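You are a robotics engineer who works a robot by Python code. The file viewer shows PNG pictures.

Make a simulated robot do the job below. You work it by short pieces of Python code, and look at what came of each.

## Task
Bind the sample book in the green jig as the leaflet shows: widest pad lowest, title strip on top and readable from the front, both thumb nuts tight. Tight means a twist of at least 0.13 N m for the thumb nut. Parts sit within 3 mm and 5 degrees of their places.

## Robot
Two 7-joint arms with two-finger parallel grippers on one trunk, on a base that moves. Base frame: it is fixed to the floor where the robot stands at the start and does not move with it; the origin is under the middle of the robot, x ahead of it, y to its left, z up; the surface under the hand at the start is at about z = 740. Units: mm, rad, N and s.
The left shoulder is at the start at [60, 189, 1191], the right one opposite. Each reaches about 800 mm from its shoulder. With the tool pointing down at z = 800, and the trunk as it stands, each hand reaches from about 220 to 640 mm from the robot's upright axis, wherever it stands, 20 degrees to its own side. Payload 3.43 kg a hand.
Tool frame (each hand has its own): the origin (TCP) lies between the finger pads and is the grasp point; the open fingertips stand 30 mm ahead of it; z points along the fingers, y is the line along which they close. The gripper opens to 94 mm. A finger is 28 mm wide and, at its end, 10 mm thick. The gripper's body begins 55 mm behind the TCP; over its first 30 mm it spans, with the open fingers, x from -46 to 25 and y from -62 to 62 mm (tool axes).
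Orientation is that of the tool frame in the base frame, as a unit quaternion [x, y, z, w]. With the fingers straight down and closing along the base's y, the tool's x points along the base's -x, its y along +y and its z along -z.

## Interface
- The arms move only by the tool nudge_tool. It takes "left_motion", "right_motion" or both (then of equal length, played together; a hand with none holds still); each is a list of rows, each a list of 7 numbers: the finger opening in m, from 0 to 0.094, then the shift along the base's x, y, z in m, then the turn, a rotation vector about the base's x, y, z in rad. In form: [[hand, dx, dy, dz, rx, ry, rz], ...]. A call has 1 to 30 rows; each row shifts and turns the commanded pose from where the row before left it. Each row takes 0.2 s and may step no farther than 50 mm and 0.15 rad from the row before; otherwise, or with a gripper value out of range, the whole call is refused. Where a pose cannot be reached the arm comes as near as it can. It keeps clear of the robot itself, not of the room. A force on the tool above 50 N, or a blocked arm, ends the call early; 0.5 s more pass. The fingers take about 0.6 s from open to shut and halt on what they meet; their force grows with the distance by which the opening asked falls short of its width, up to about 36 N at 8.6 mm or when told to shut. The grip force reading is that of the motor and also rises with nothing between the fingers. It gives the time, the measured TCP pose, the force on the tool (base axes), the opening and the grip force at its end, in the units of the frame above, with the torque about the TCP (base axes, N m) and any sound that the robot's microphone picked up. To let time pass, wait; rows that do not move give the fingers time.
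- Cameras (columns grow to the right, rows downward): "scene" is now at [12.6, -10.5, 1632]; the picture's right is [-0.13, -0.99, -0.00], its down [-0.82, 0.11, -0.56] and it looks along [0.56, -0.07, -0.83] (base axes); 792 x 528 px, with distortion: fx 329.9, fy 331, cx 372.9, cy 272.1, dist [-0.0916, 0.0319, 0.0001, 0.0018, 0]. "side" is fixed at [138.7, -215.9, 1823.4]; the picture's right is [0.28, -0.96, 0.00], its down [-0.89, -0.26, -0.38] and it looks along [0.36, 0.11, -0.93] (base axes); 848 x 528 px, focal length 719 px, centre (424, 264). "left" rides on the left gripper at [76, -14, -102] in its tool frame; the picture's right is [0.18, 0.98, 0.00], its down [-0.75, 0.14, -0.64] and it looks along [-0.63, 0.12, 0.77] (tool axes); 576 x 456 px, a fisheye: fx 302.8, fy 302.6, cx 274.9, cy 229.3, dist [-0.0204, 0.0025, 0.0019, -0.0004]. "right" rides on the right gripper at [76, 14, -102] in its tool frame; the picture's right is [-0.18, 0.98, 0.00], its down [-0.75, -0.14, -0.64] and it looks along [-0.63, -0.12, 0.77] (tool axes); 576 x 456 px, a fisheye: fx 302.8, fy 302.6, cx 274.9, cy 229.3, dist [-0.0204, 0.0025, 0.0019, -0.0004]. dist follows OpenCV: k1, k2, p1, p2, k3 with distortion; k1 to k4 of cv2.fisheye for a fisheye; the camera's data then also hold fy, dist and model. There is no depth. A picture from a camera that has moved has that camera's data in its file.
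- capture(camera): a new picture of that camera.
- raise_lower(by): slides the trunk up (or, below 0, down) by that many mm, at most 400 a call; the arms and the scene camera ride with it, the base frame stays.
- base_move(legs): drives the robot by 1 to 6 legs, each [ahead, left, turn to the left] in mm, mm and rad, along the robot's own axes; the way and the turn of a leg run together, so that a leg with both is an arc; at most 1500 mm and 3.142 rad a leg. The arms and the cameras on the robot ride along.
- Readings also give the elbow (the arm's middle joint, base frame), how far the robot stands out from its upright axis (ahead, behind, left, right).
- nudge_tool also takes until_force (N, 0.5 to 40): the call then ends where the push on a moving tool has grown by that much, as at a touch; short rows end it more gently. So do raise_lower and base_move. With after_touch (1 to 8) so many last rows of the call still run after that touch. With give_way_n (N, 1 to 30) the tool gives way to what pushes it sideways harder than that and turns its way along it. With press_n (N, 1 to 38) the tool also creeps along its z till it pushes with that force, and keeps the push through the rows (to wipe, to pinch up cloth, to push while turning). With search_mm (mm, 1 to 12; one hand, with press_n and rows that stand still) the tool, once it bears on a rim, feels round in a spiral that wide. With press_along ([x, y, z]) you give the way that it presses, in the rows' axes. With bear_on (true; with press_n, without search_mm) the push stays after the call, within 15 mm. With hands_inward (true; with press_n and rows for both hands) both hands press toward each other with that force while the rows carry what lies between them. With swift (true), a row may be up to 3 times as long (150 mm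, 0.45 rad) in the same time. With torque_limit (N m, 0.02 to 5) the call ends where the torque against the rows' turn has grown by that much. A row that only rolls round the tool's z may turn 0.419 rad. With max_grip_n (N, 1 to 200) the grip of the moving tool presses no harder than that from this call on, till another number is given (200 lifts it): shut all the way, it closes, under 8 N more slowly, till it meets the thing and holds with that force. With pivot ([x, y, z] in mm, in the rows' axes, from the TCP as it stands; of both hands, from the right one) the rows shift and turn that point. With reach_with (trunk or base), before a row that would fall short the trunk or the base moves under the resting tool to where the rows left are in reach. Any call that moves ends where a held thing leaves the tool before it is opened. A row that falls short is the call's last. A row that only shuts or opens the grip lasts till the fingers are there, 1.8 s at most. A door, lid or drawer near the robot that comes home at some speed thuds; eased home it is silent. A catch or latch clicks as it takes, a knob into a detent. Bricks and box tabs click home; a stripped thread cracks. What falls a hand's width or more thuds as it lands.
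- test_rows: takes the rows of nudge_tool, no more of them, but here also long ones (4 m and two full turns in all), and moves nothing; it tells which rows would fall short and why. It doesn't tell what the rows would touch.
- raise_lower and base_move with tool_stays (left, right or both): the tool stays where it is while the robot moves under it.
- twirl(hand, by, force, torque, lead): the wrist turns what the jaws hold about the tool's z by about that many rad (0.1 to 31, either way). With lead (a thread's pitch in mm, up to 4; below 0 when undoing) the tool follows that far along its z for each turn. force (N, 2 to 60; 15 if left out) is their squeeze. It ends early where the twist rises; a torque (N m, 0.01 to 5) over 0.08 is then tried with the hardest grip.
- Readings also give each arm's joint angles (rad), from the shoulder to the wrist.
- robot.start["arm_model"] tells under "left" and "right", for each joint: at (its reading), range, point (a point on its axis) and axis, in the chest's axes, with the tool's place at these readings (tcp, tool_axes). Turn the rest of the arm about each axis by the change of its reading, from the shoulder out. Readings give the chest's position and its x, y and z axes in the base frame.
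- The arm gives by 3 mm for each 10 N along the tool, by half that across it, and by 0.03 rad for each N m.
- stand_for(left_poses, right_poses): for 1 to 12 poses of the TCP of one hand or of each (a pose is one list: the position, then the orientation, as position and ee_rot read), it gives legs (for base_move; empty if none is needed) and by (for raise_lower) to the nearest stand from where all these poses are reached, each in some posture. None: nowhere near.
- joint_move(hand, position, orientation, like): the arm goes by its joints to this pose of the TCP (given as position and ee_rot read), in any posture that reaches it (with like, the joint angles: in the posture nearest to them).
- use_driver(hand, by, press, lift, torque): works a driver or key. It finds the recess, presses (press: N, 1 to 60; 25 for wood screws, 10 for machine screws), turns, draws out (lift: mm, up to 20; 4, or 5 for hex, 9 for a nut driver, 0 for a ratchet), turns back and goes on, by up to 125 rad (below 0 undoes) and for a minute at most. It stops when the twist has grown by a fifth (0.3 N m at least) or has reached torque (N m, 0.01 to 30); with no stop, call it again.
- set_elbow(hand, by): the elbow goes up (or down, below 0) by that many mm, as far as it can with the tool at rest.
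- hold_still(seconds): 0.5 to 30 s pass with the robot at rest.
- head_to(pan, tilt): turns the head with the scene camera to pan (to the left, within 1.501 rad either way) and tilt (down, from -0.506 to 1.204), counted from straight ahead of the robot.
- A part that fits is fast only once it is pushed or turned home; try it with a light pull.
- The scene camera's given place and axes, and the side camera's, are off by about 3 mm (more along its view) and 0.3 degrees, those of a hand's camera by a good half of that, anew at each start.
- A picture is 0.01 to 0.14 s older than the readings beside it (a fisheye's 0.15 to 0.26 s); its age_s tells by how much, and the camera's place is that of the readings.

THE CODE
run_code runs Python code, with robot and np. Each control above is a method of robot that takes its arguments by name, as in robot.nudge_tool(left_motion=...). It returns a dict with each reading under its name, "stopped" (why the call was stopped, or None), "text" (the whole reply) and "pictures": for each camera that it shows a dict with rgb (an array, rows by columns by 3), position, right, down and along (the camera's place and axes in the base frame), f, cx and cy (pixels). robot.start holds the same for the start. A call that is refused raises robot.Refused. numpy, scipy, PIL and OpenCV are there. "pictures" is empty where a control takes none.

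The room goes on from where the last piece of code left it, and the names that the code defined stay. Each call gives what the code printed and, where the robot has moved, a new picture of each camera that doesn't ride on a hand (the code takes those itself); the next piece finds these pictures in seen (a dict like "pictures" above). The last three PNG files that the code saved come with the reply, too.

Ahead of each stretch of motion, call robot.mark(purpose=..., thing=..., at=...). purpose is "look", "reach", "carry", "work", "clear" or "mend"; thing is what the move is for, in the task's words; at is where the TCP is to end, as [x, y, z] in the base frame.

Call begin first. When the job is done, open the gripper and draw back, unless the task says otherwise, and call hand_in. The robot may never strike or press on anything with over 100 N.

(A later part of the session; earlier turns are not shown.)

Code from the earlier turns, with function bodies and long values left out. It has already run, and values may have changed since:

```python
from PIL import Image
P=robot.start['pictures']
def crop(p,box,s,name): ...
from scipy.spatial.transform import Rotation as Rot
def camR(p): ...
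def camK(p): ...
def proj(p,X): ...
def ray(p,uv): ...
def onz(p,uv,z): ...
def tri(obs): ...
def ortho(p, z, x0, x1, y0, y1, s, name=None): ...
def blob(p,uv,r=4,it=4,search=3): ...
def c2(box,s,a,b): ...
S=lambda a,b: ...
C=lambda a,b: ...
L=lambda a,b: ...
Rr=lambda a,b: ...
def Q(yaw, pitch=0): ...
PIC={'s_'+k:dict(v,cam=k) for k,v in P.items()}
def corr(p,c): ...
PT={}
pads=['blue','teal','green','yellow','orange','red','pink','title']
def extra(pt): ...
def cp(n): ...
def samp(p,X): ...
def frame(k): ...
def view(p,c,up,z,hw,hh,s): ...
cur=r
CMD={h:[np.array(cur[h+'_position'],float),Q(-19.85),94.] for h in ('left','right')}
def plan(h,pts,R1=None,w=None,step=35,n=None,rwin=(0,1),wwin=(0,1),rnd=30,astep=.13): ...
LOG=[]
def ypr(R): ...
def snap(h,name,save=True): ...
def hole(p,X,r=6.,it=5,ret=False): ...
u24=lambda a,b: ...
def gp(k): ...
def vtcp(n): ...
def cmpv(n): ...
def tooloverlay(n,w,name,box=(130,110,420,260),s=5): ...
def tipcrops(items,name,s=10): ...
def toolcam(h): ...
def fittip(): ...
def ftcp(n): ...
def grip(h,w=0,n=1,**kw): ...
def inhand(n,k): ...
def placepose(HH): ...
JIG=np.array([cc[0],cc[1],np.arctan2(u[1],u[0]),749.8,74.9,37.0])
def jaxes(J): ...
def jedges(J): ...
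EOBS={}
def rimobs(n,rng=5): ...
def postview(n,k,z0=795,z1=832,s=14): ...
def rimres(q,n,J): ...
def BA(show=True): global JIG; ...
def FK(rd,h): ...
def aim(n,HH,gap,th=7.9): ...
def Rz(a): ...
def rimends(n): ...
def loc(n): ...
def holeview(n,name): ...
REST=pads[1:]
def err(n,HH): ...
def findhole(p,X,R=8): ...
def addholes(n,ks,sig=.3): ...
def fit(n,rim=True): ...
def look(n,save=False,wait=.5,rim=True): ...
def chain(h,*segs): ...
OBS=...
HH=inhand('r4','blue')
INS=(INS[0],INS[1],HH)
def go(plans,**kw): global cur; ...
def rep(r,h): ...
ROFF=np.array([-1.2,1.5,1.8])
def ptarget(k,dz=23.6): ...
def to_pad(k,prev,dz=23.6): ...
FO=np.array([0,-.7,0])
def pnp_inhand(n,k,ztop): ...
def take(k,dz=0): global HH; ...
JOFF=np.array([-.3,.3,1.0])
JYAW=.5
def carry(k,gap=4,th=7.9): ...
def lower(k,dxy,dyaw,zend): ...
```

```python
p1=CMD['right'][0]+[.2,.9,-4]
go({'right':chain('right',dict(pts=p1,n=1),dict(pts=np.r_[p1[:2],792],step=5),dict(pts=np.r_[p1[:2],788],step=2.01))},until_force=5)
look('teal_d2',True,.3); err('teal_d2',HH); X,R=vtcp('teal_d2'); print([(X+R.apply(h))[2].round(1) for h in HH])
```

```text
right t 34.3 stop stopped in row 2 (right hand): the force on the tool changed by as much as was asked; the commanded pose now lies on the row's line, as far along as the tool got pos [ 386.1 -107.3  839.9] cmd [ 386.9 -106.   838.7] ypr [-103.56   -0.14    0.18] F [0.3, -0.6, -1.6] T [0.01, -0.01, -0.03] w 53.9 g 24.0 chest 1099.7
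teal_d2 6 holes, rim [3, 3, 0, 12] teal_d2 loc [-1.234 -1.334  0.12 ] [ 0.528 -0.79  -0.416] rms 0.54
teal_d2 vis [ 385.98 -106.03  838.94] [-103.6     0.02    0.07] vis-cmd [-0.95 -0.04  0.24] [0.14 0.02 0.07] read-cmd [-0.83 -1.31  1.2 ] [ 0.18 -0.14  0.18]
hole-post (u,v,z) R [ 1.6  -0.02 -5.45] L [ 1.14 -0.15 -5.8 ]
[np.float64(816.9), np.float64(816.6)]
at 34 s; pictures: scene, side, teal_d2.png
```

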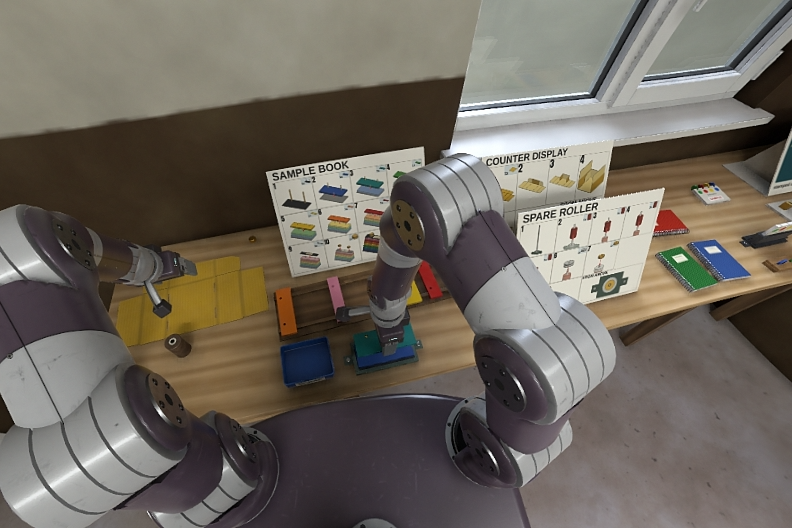

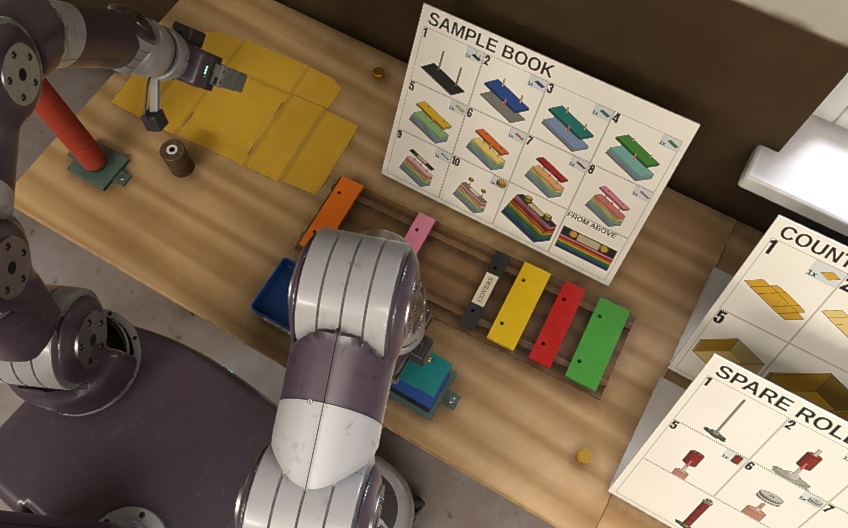

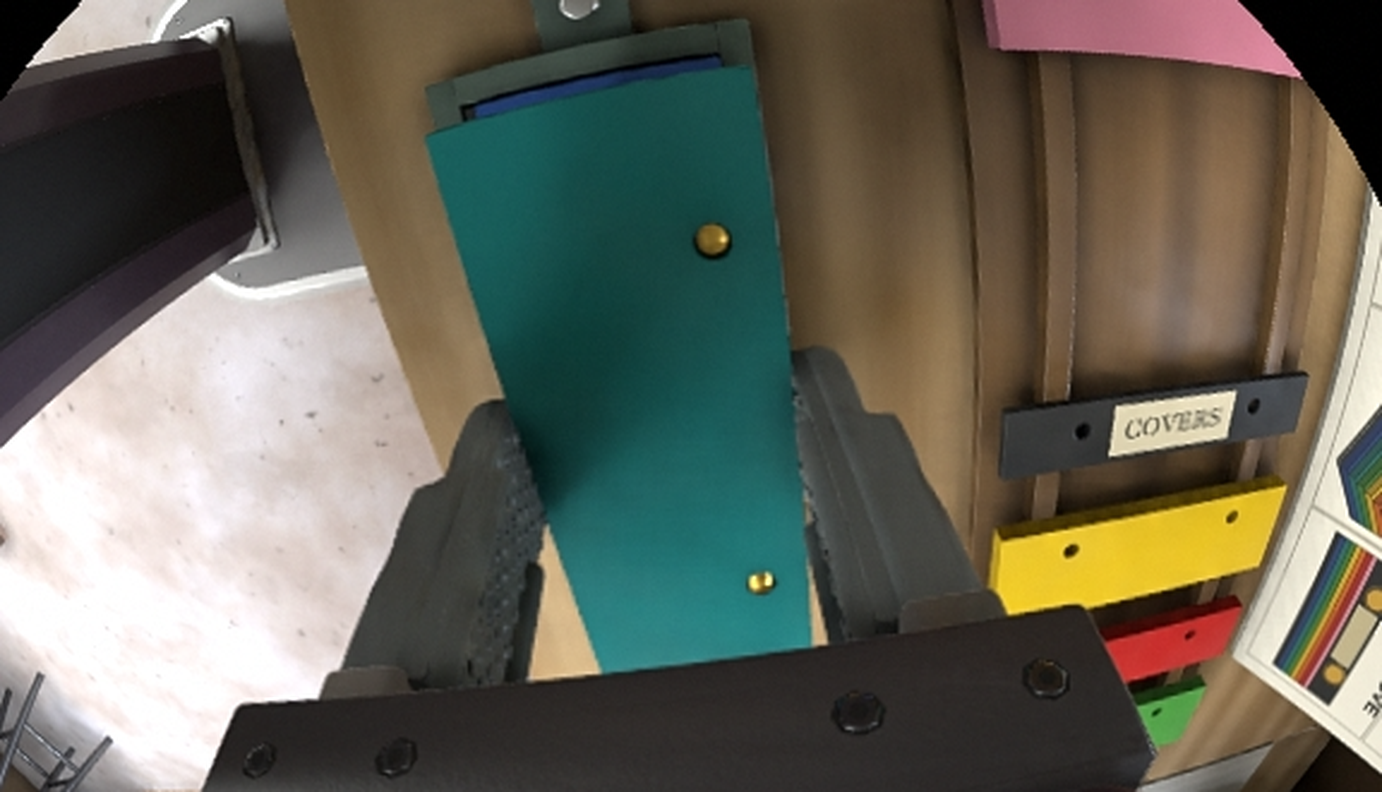

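```python
c,u,v=frame('jig')
go({'right':plan('right',CMD['right'][0]-u*1.1+[0,0,.4],n=1)})
look('teal_d3',False,.4); e=err('teal_d3',HH)
Image.fromarray(np.vstack([np.hstack([postview(n,k) for n in ('teal_d','teal_d2','teal_d3')]) for k in ('PL','PR')])).save('a.png')
```

```text
right t 34.8 stop None pos [ 386.1 -104.1  840. ] cmd [ 387.2 -104.9  839.1] ypr [-103.65   -0.14    0.18] F [-0.8, -0.8, 0.5] T [0.02, -0.02, 0.01] w 53.9 g 23.3 chest 1099.7
teal_d3 6 holes, rim [3, 3, 0, 12] teal_d3 loc [-0.835  1.375  0.539] [ 1.75  -0.673 -0.721] rms 0.46
teal_d3 vis [ 386.46 -104.35  839.17] [-103.65   -0.06    0.06] vis-cmd [-0.74  0.58  0.07] [ 0.09 -0.06  0.06] read-cmd [-1.1   0.83  0.9 ] [ 0.09 -0.14  0.18]
hole-post (u,v,z) R [-0.1  -0.   -5.16] L [-0.55 -0.06 -5.63]
teal_d PL (np.int64(280), np.int64(82))
teal_d2 PL (np.int64(281), np.int64(82))
teal_d3 PL (np.int64(281), np.int64(86))
teal_d PR (np.int64(301), np.int64(226))
teal_d2 PR (np.int64(301), np.int64(226))
teal_d3 PR (np.int64(301), np.int64(228))
at 35 s; pictures: scene, side, a.png
```

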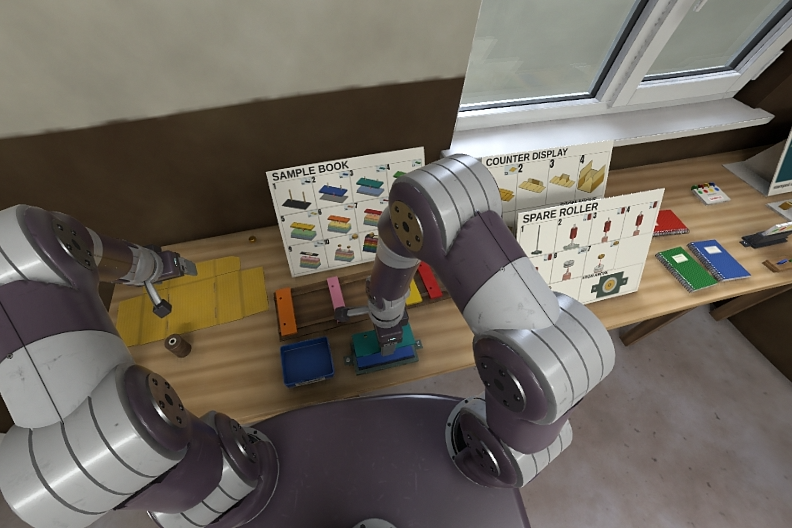

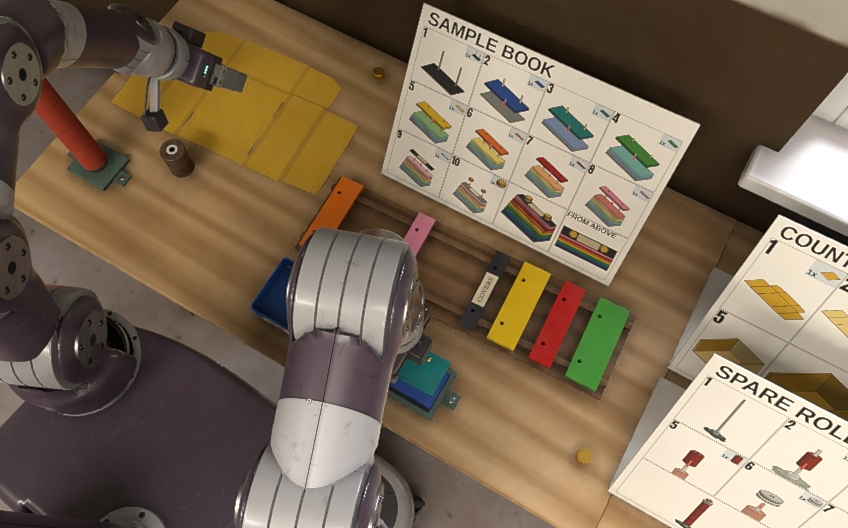

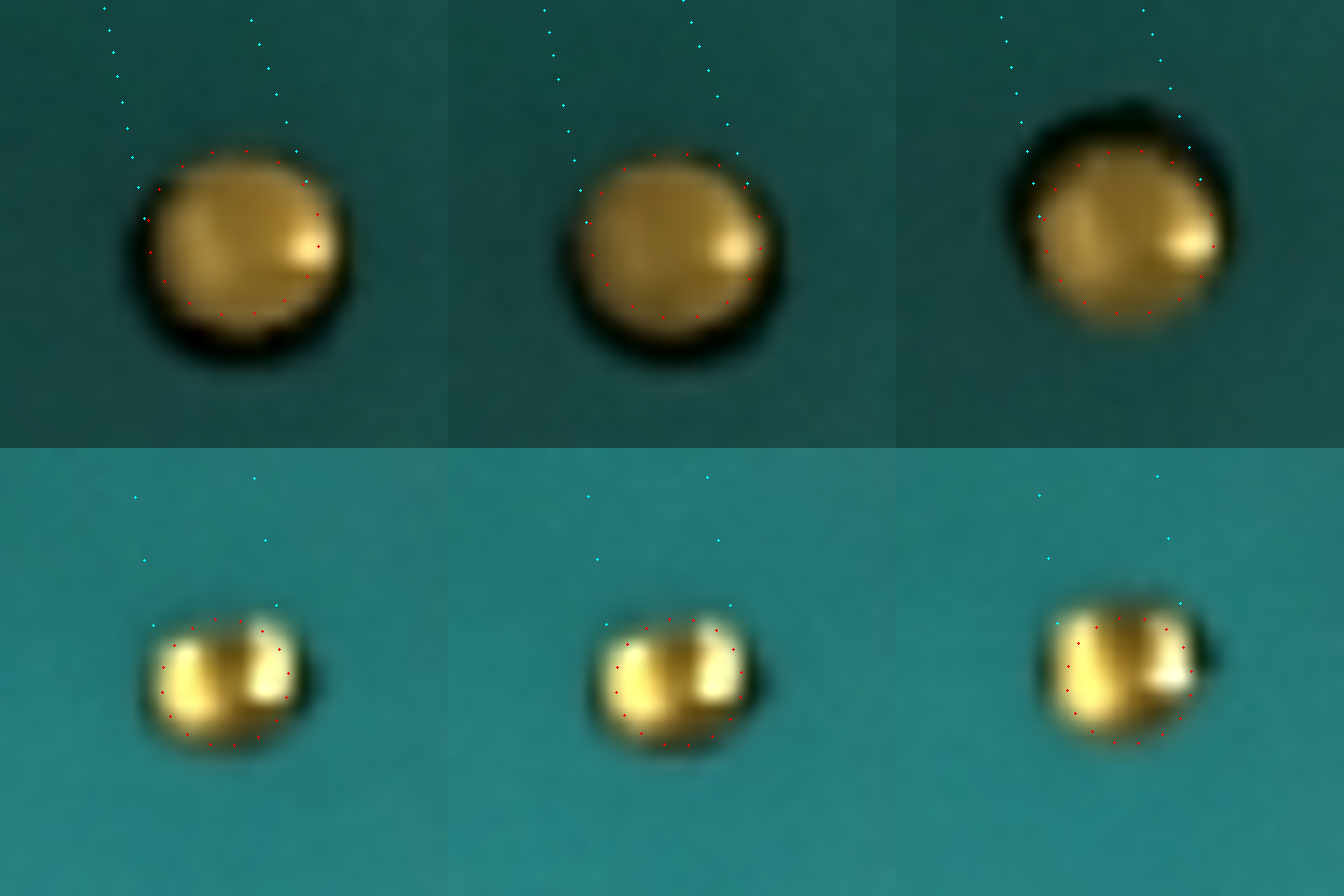

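```python
def slide(k,zend,name,dxy=(0,0),f=5):
    p1=CMD['right'][0]+[dxy[0],dxy[1],-3]; segs=[dict(pts=p1,n=1)]
    if p1[2]>zend+5: segs.append(dict(pts=np.r_[p1[:2],zend+4],step=5))
    segs.append(dict(pts=np.r_[p1[:2],zend],step=2.01))
    go({'right':chain('right',*segs)},until_force=f)
    look(name,True,.3); err(name,HH); X,R=vtcp(name); print('pad top',[(X+R.apply(h))[2].round(1) for h in HH])
slide('teal',788.5,'teal_d4')
```

```text
right t 35.8 stop stopped in row 3 (right hand): the force on the tool changed by as much as was asked; the commanded pose now lies on the row's line, as far along as the tool got pos [ 386.  -104.2  839.8] cmd [ 387.2 -104.9  838.6] ypr [-103.65   -0.07    0.09] F [-0.7, -0.2, -0.5] T [0.0, 0.01, 0.0] w 53.9 g 23.9 chest 1099.6
teal_d4 6 holes, rim [3, 3, 0, 13] teal_d4 loc [-1.117  1.058 -0.22 ] [ 0.973 -1.743 -0.633] rms 0.44
teal_d4 vis [ 386.61 -103.7   839.37] [-103.58   -0.07    0.01] vis-cmd [-0.59  1.23  0.77] [ 0.16 -0.07  0.01] read-cmd [-1.2   0.73  1.2 ] [ 0.09 -0.07  0.09]
hole-post (u,v,z) R [-0.78  0.01 -4.97] L [-1.24 -0.14 -5.45]
pad top [np.float64(817.4), np.float64(816.9)]
at 36 s; pictures: scene, side, teal_d4.png
```

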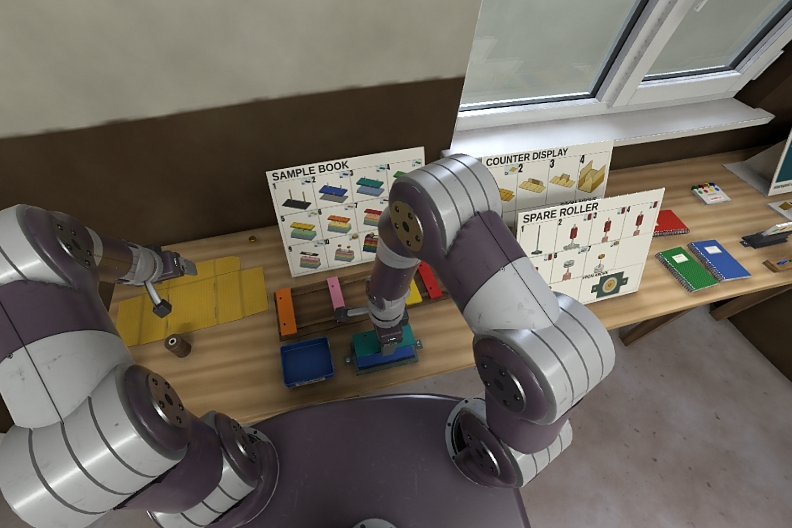

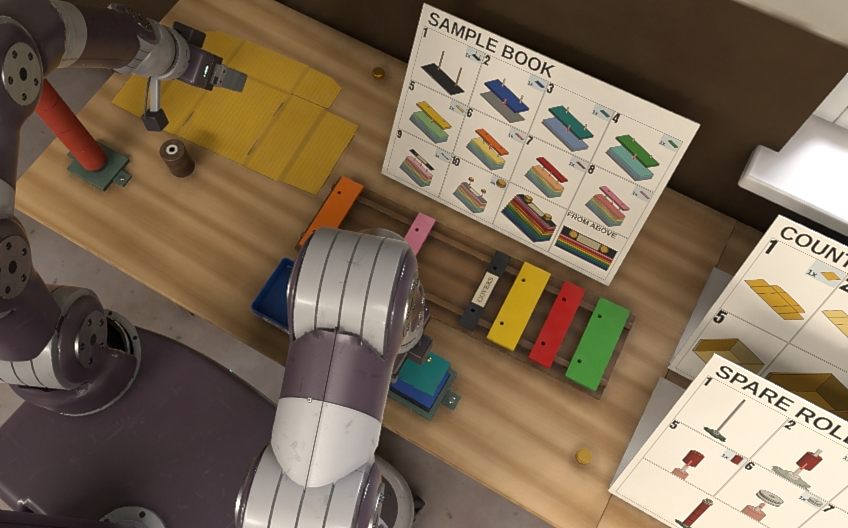

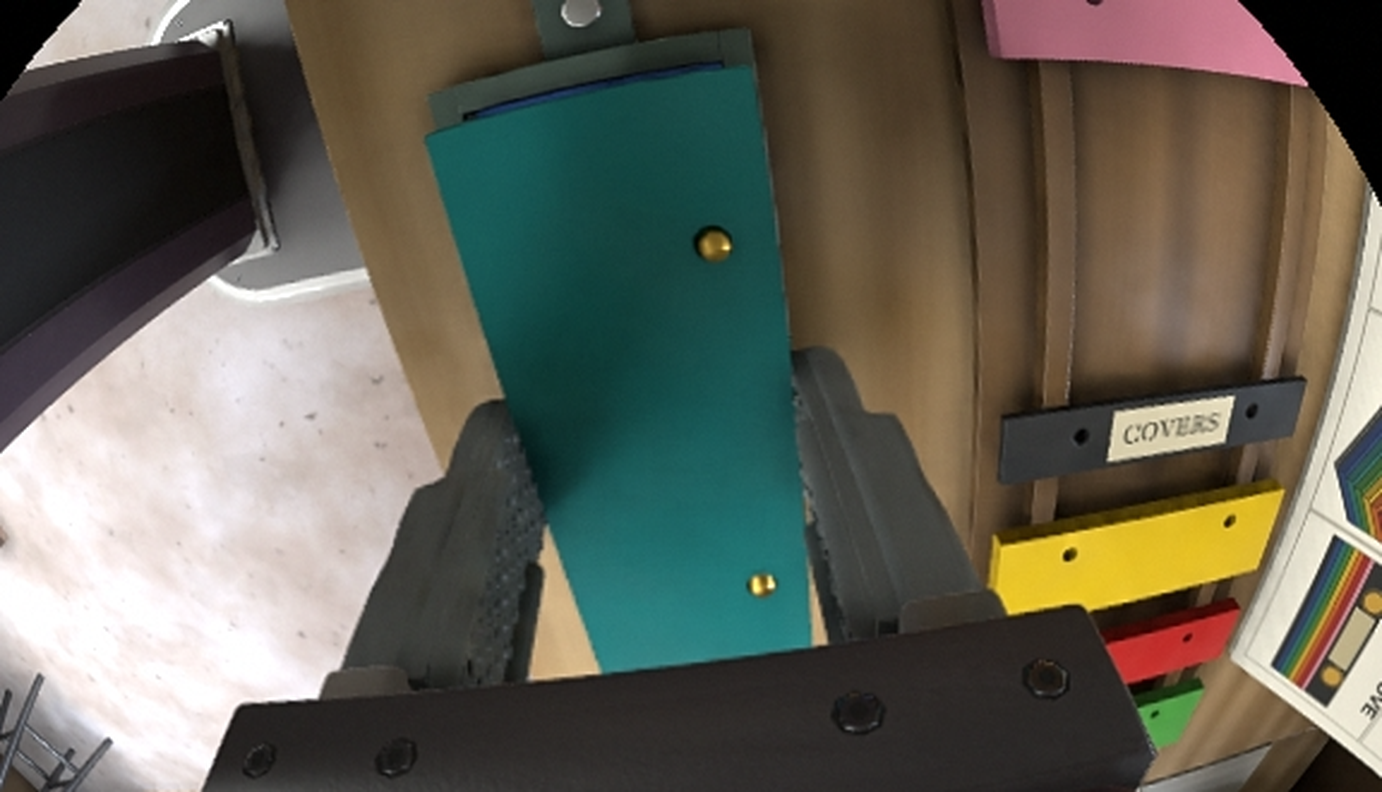

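```python
robot.mark(purpose='work',thing='teal pad',at=[387,-106,789])
def rel(h,steps,w=None):
    c,u,v=frame('jig'); w=CMD[h][2] if w is None else w; ds=[u*a+v*b+np.array([0,0,z]) for a,b,z in steps]
    return [[w/1000]+[float(x) for x in d/1000]+[0,0,0] for d in ds],[CMD[h][0]+np.sum(ds,0),CMD[h][1],w]
go({'right':rel('right',[(.3,0,-1.2),(.4,.1,-.3),(.4,.1,-.3),(.3,0,-.5),(0,0,-1),(0,0,-1.5),(0,0,-2)])},until_force=7)
look('teal_d5',True,.3); err('teal_d5',HH)
Image.fromarray(np.vstack([np.hstack([postview(n,k) for n in ('r8','teal_d4','teal_d5')]) for k in ('PL','PR')])).save('a.png')
```

```text
right t 37.7 stop None pos [ 386.4 -106.2  833. ] cmd [ 387.1 -106.3  831.8] ypr [-103.56   -0.14    0.18] F [0.0, 0.0, -0.6] T [-0.01, -0.01, -0.01] w 53.9 g 23.8 chest 1099.7
teal_d5 6 holes, rim [3, 3, 0, 13] teal_d5 loc [-1.178 -0.762  0.17 ] [0.371 1.834 0.359] rms 0.48
teal_d5 vis [ 386.25 -105.49  832.49] [-103.58    0.01    0.02] vis-cmd [-0.8   0.85  0.69] [0.16 0.01 0.02] read-cmd [-0.66  0.13  1.2 ] [ 0.18 -0.14  0.18]
hole-post (u,v,z) R [  1.01   0.09 -11.91] L [  0.55  -0.05 -12.27]
r8 PL (np.int64(287), np.int64(88))
teal_d4 PL (np.int64(282), np.int64(87))
teal_d5 PL (np.int64(282), np.int64(88))
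r8 PR (np.int64(305), np.int64(234))
teal_d4 PR (np.int64(301), np.int64(229))
teal_d5 PR (np.int64(302), np.int64(235))
at 38 s; pictures: scene, side, teal_d5.png, a.png
```

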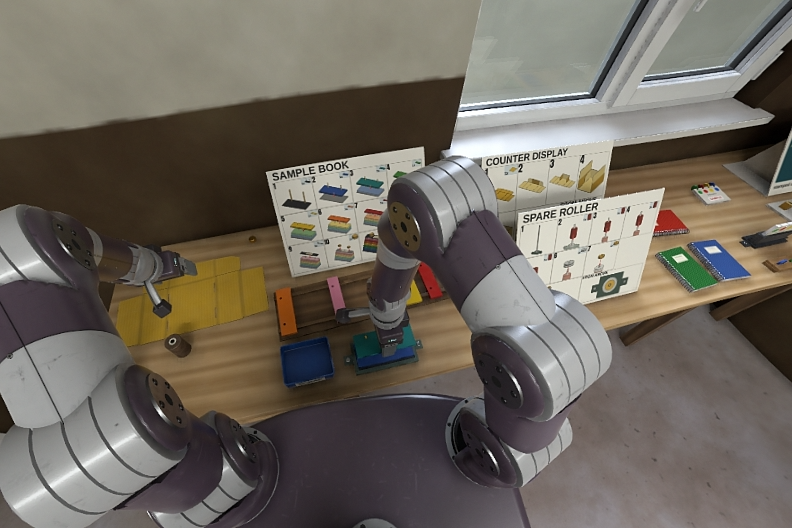

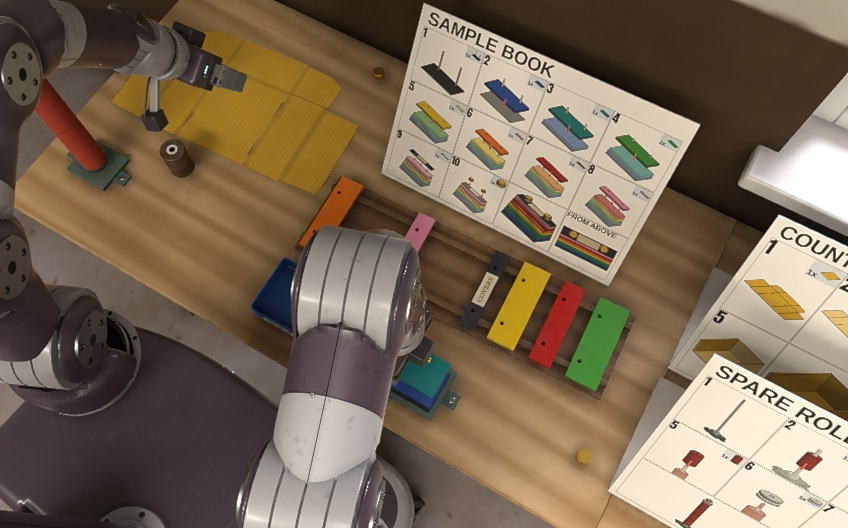

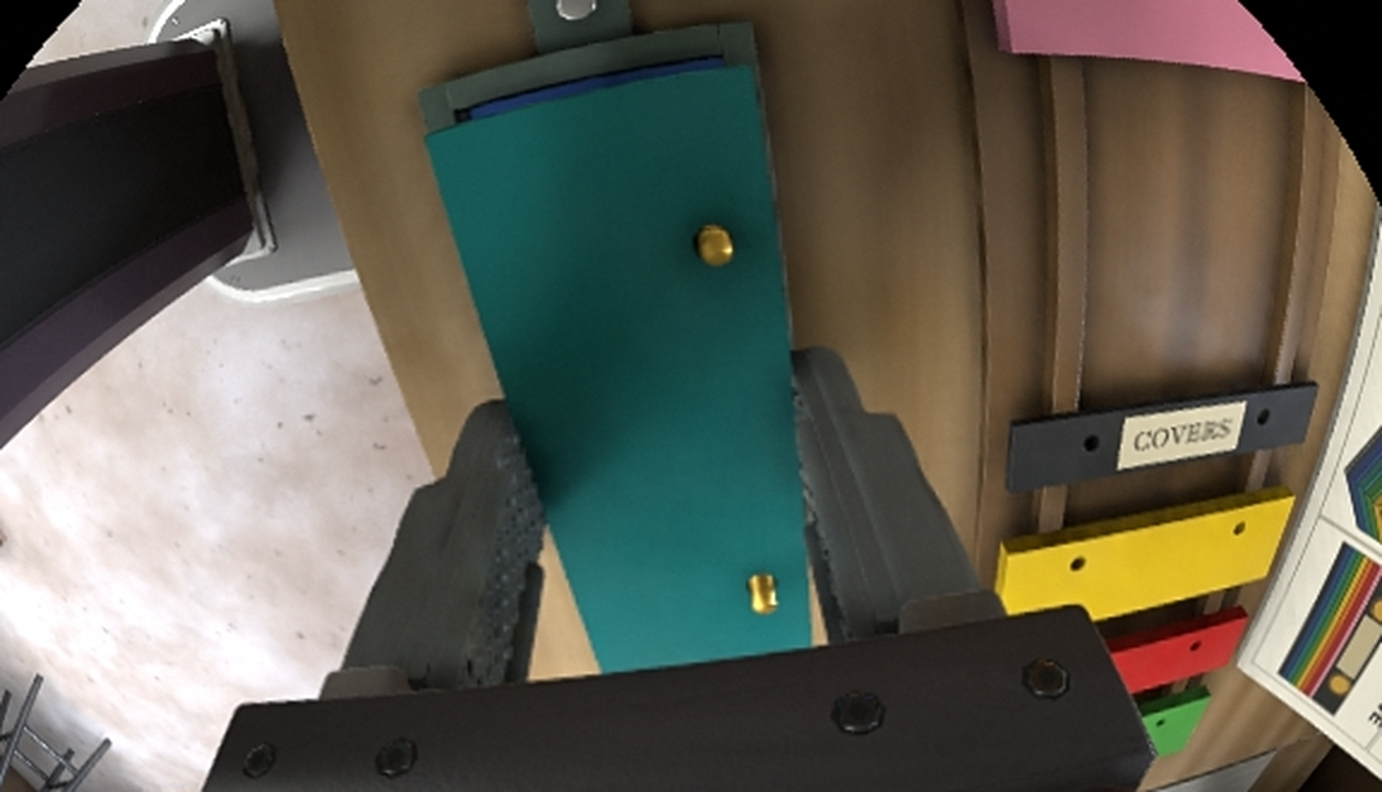

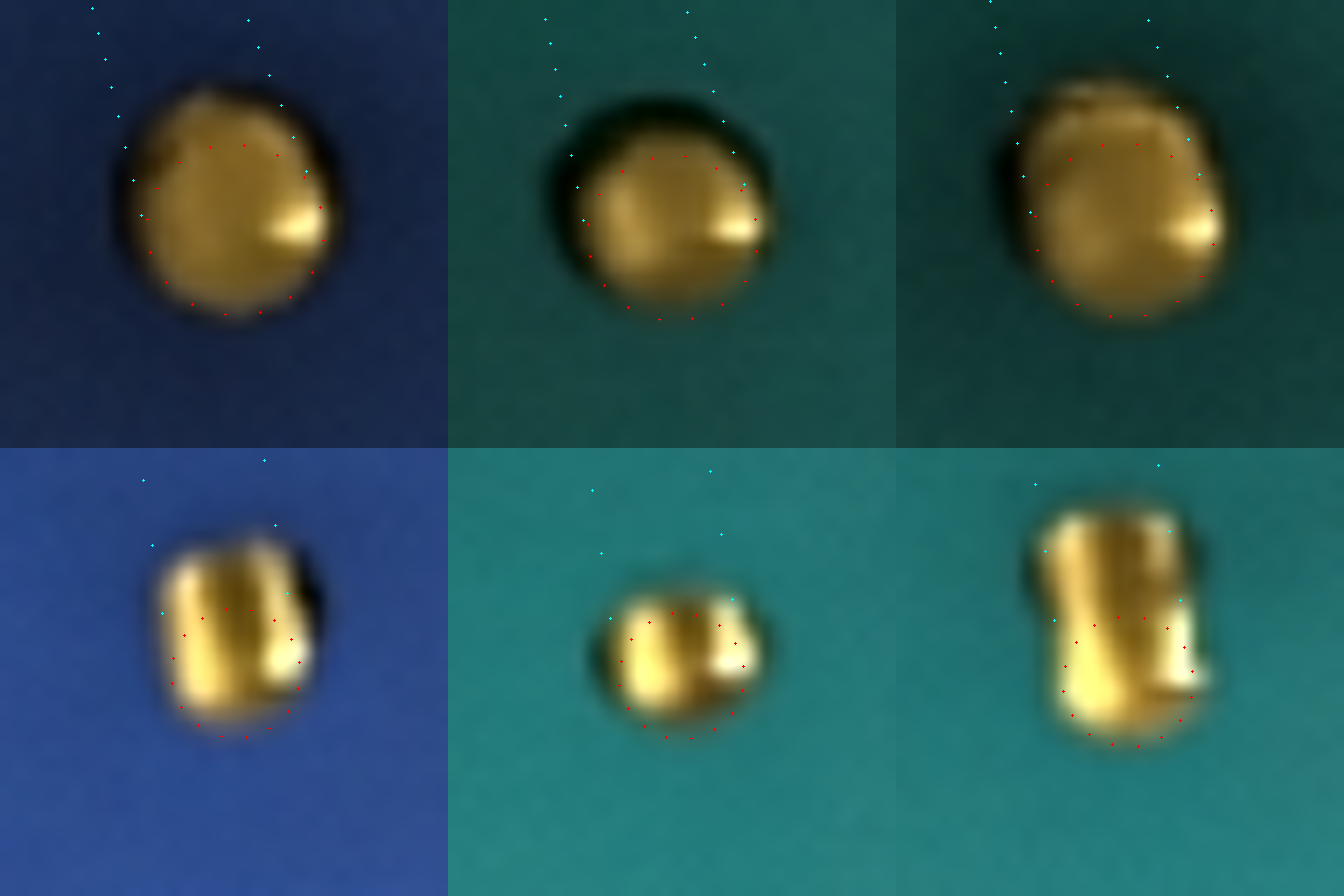

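```python
robot.mark(purpose='carry',thing='teal pad',at=[387,-106,789])
slide('teal',788.3,'teal_d6',(.2,.5))
```

```text
right t 40.4 stop None pos [ 388.2 -104.6  789.5] cmd [ 387.3 -105.8  788.3] ypr [-103.56   -0.14    0.18] F [-0.9, 0.3, 0.0] T [0.01, -0.03, 0.01] w 53.9 g 22.9 chest 1099.7
teal_d6 5 holes, rim [3, 19, 0, 6] teal_d6 loc [-0.11   0.612 -0.926] [ 0.465  0.754 -0.014] rms 0.37
teal_d6 vis [ 386.74 -104.87  790.15] [-103.62    0.05    0.06] vis-cmd [-0.52  0.96  1.85] [0.12 0.05 0.06] read-cmd [0.94 1.23 1.2 ] [ 0.18 -0.14  0.18]
hole-post (u,v,z) R [  0.29   0.41 -54.26] L [ -0.17   0.31 -54.57]
pad top [np.float64(768.1), np.float64(767.8)]
at 40 s; pictures: scene, side, teal_d6.png
```

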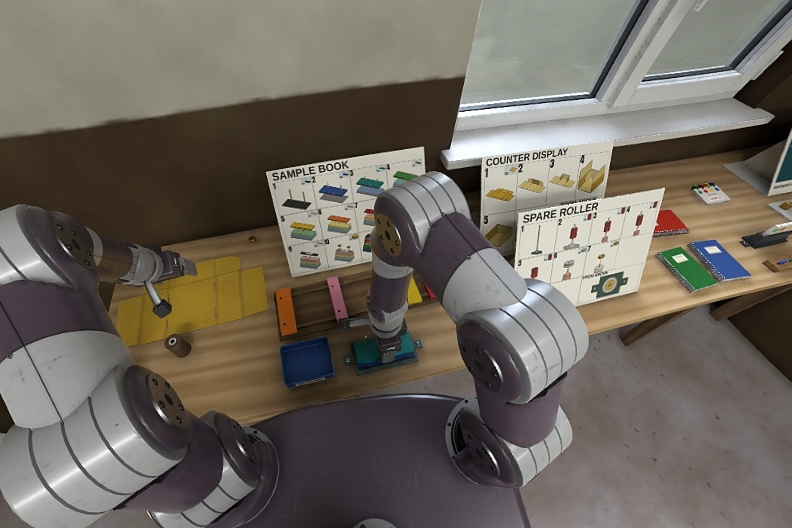

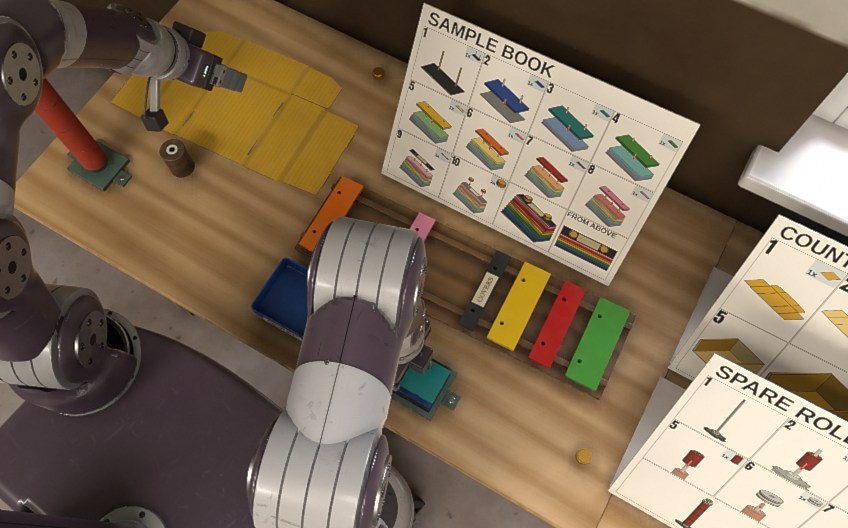

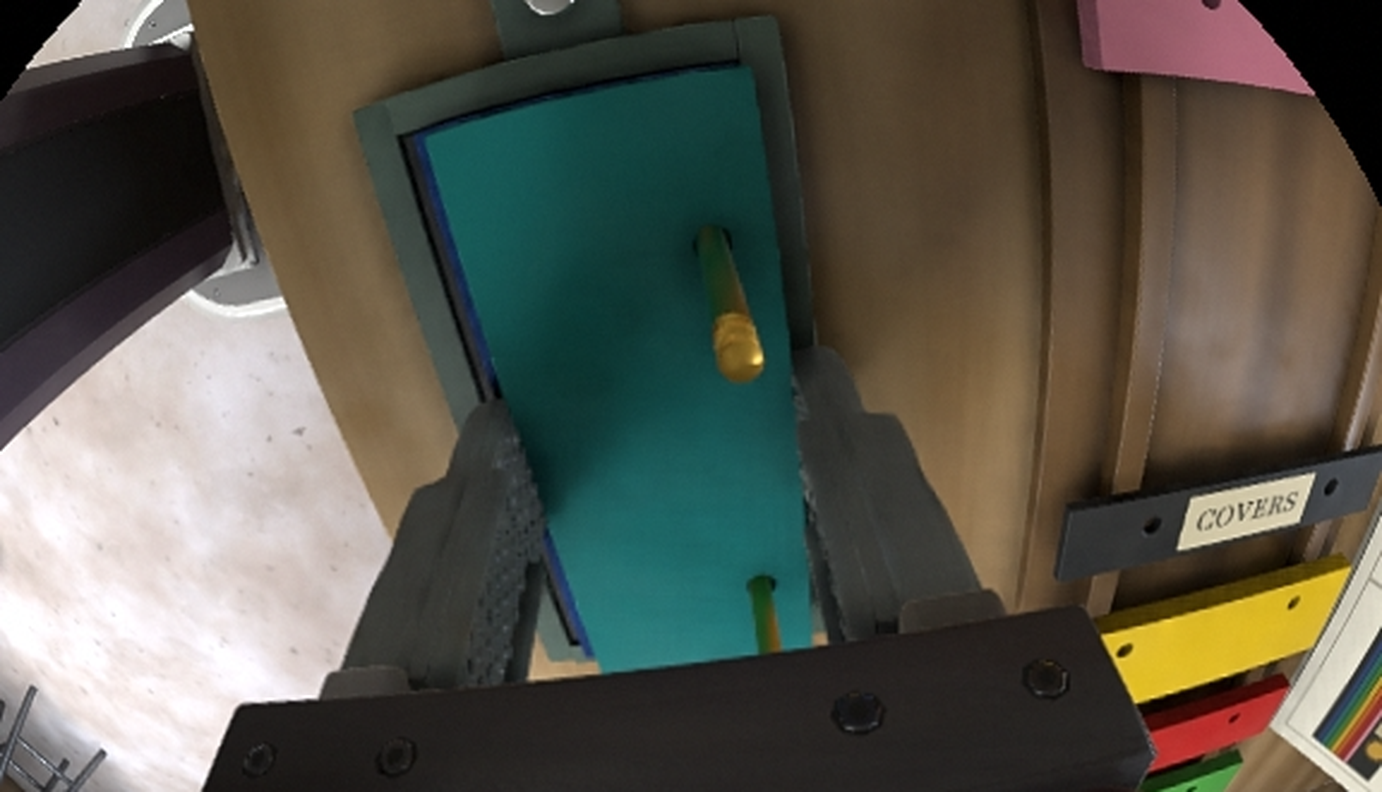

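```python
print('counter leaflet corner',onz(P['side'],[(670,370)],740))
def to_pad(k,prev,dz=23.0):
    X,R,w=ptarget(k,dz); X=X-ROFF; p0=CMD['right'][0].copy(); wo=w+13
    robot.mark(purpose='clear',thing=prev,at=[float(p0[0]),float(p0[1]),850])
    go({'right':([[wo/1000,0,0,0,0,0,0],[wo/1000,0,0,.002,0,0,0]],[p0+[0,0,2],CMD['right'][1],wo])})
    assert cur['right_width']>wo-2
    snap('right',k+'_rel',False)
    pl=plan('right',[np.r_[p0[:2],874],np.r_[X[:2],850],X+[0,0,8]],R,rwin=(.14,.86),astep=.148,rnd=35,step=45)
    pl=(pl[0]+[[wo/1000,0,0,-.008,0,0,0]],[X,R,wo])
    t=robot.test_rows(right_motion=pl[0])['text']; print(len(pl[0]),t); assert t.startswith('every')
    robot.mark(purpose='reach',thing=k+(' pad' if k!='title' else ' strip'),at=[float(a) for a in X])
    go({'right':pl}); look(k+'_a',True,rim=False); d=ptarget(k,dz)[0]-vtcp(k+'_a')[0]; print('to target',d); return d
ROFF=np.array([-1.,1.8,1.0]); JOFF=np.array([-.65,.95,1.2]); JYAW=.15
d=to_pad('green','teal pad')
assert np.abs(d).max()<3.5
take('green',float(d[2])); carry('green')
```

```text
counter leaflet corner [[ 501.271 -503.872  740.   ]]
right t 41.7 stop None pos [ 387.6 -105.4  792. ] cmd [ 387.3 -105.8  790.3] ypr [-103.65   -0.07    0.09] F [0.8, 0.0, 0.9] T [-0.03, -0.05, 0.02] w 63.1 g 0.0 chest 1099.7
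18 every row is in reach
right t 45.8 stop None pos [ 503.9 -382.9  781.8] cmd [ 504.5 -383.3  782.3] ypr [-11.36   0.11  -0.01] F [0.7, -0.1, 0.4] T [0.01, 0.02, 0.01] w 63.1 g 0.1 chest 1100.6
green_a 6 holes, rim [0, 0, 0, 0] green_a loc [-0.458 -0.561 -0.318] [-0.6   -2.932 -1.838] rms 0.49
green_a vis [ 503.09 -382.5   780.99] [-11.42   0.33  -0.01] vis-cmd [-1.38  0.79 -1.35] [ 0.08  0.33 -0.01] read-cmd [-0.57  0.39 -0.54] [ 0.14  0.11 -0.01]
to target [0.376 1.012 2.35 ]
right t 46.6 stop None pos [ 504.3 -383.4  784.6] cmd [ 504.5 -383.3  784.7] ypr [-11.36   0.23  -0.02] F [1.3, -0.2, 1.2] T [0.02, -0.01, 0.04] w 48.9 g 23.1 chest 1100.6
green_g 5 holes, rim [0, 0, 0, 0] green_g loc [-1.145  0.704  0.581] [1.53  0.092 0.256] rms 0.54
green_g vis [ 503.41 -382.06  783.79] [-11.5    0.37  -0.16] vis-cmd [-1.06  1.23 -0.9 ] [ 0.    0.37 -0.16] read-cmd [-0.17 -0.11 -0.09] [ 0.14  0.23 -0.02]
in hand [array([-40.796,  13.201,  23.167]), array([39.895, 13.348, 23.656])] 80.69242959488713
16 every row is in reach
right t 50.2 stop None pos [ 388.2 -105.4  854.4] cmd [ 389.9 -105.1  855. ] ypr [-103.65    0.05   -0.25] F [0.2, -0.4, -1.0] T [0.02, 0.02, -0.01] w 48.9 g 23.1 chest 1101.2
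green_j 5 holes, rim [3, 3, 0, 12] green_j loc [ 0.686 -0.435  0.241] [-0.039  1.877 -0.068] rms 0.58
green_j vis [ 388.89 -104.52  854.74] [-103.57    0.06   -0.26] vis-cmd [-1.02  0.59 -0.25] [ 0.3   0.06 -0.26] read-cmd [-1.71 -0.29 -0.59] [ 0.22  0.05 -0.25]
in hand now [array([-40.772,  13.233,  23.167]), array([39.606, 13.357, 23.656])]
hole-post (u,v,z) R [ 0.74 -0.29  9.11] L [ 0.01 -0.51  8.68]
(array([0.372, 0.361, 1.445]), np.float64(-0.15027888596948458))
at 50 s; pictures: scene, side, green_a.png, green_j.png, a.png
```

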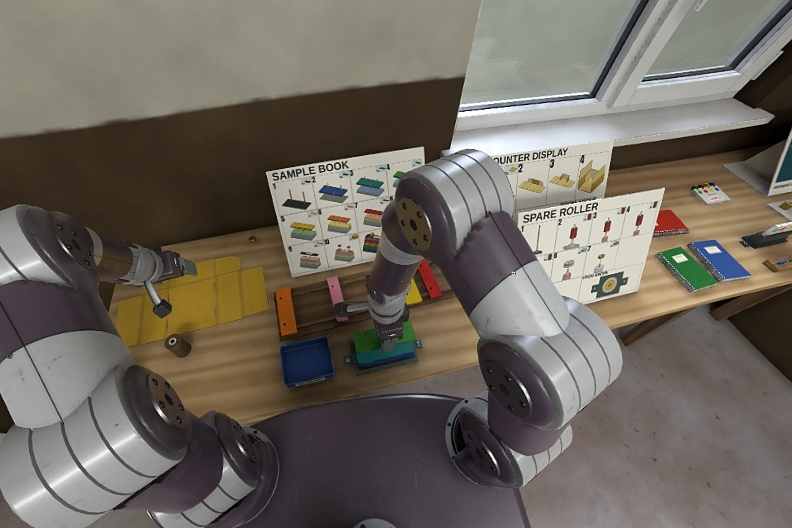

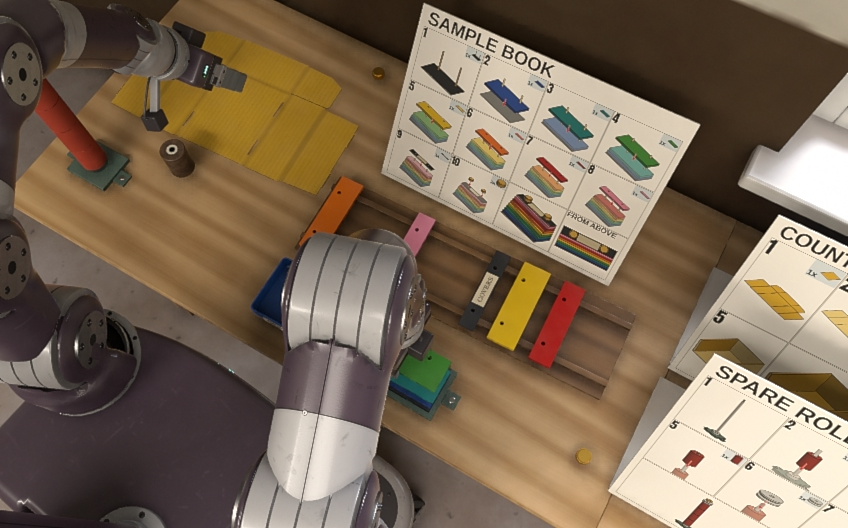

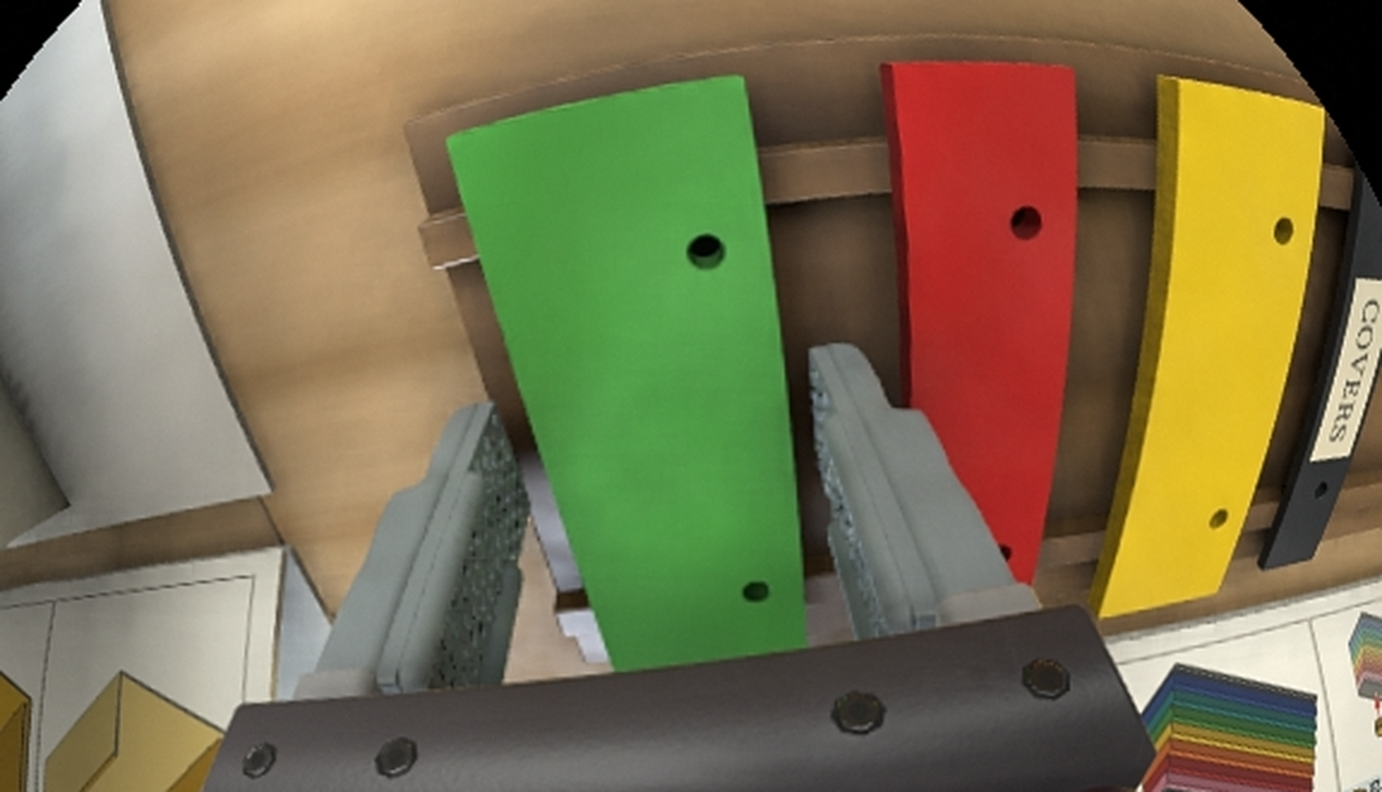

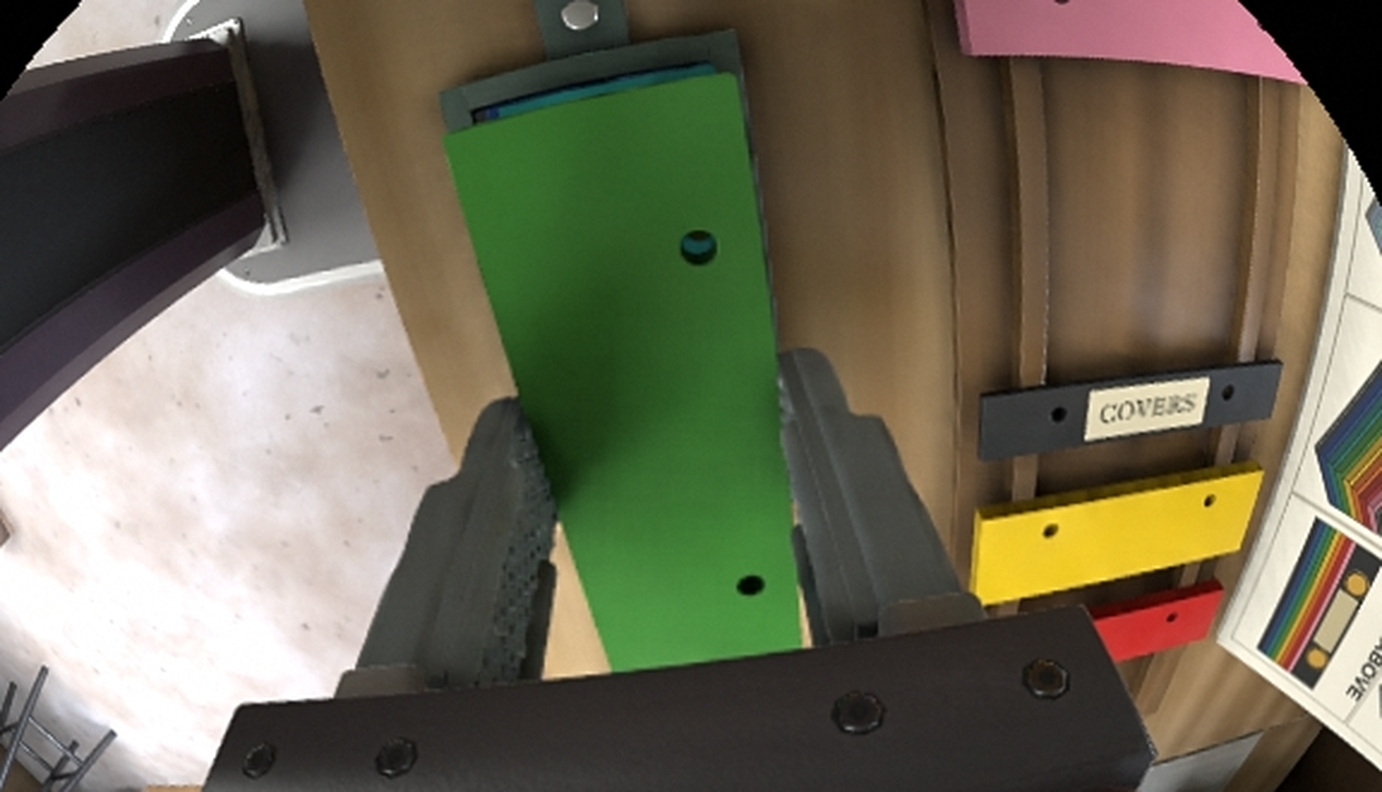

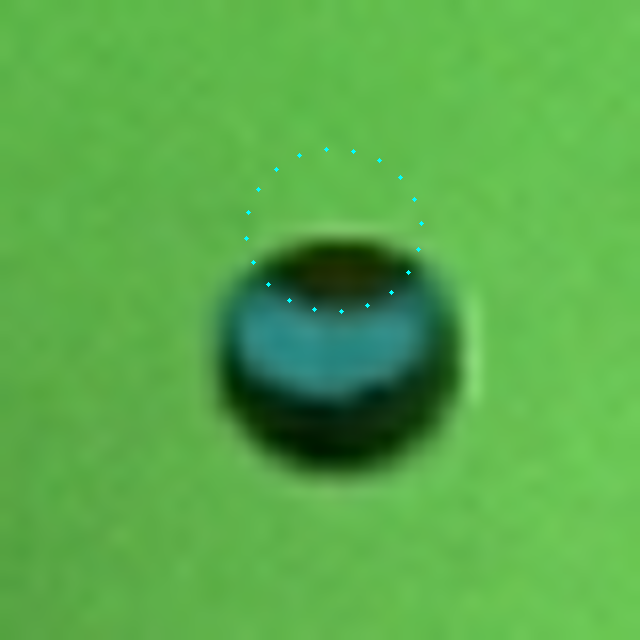

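```python
lower('green',(.5,0),-.1,797.3)
```

```text
right t 53.9 stop None pos [ 390.6 -105.1  797.3] cmd [ 390.4 -105.1  797.3] ypr [-103.72    0.05   -0.25] F [-1.9, 1.2, 0.6] T [0.01, -0.01, -0.08] w 48.9 g 23.2 chest 1101.2
green_d 4 holes, rim [3, 19, 1, 1] green_d loc [ 0.303 -1.127  0.213] [5.535 0.678 1.668] rms 4.56
green_d vis [ 389.86 -104.59  797.54] [-103.58   -0.16   -0.37] vis-cmd [-0.56  0.52  0.24] [ 0.39 -0.16 -0.37] read-cmd [0.19 0.01 0.  ] [ 0.25  0.05 -0.25]
hole-post (u,v,z) R [  0.68   0.6  -47.96] L [ -0.04   0.4  -48.7 ]
pad top z [np.float64(774.4), np.float64(773.7)]
at 54 s; pictures: scene, side, green_d.png
```

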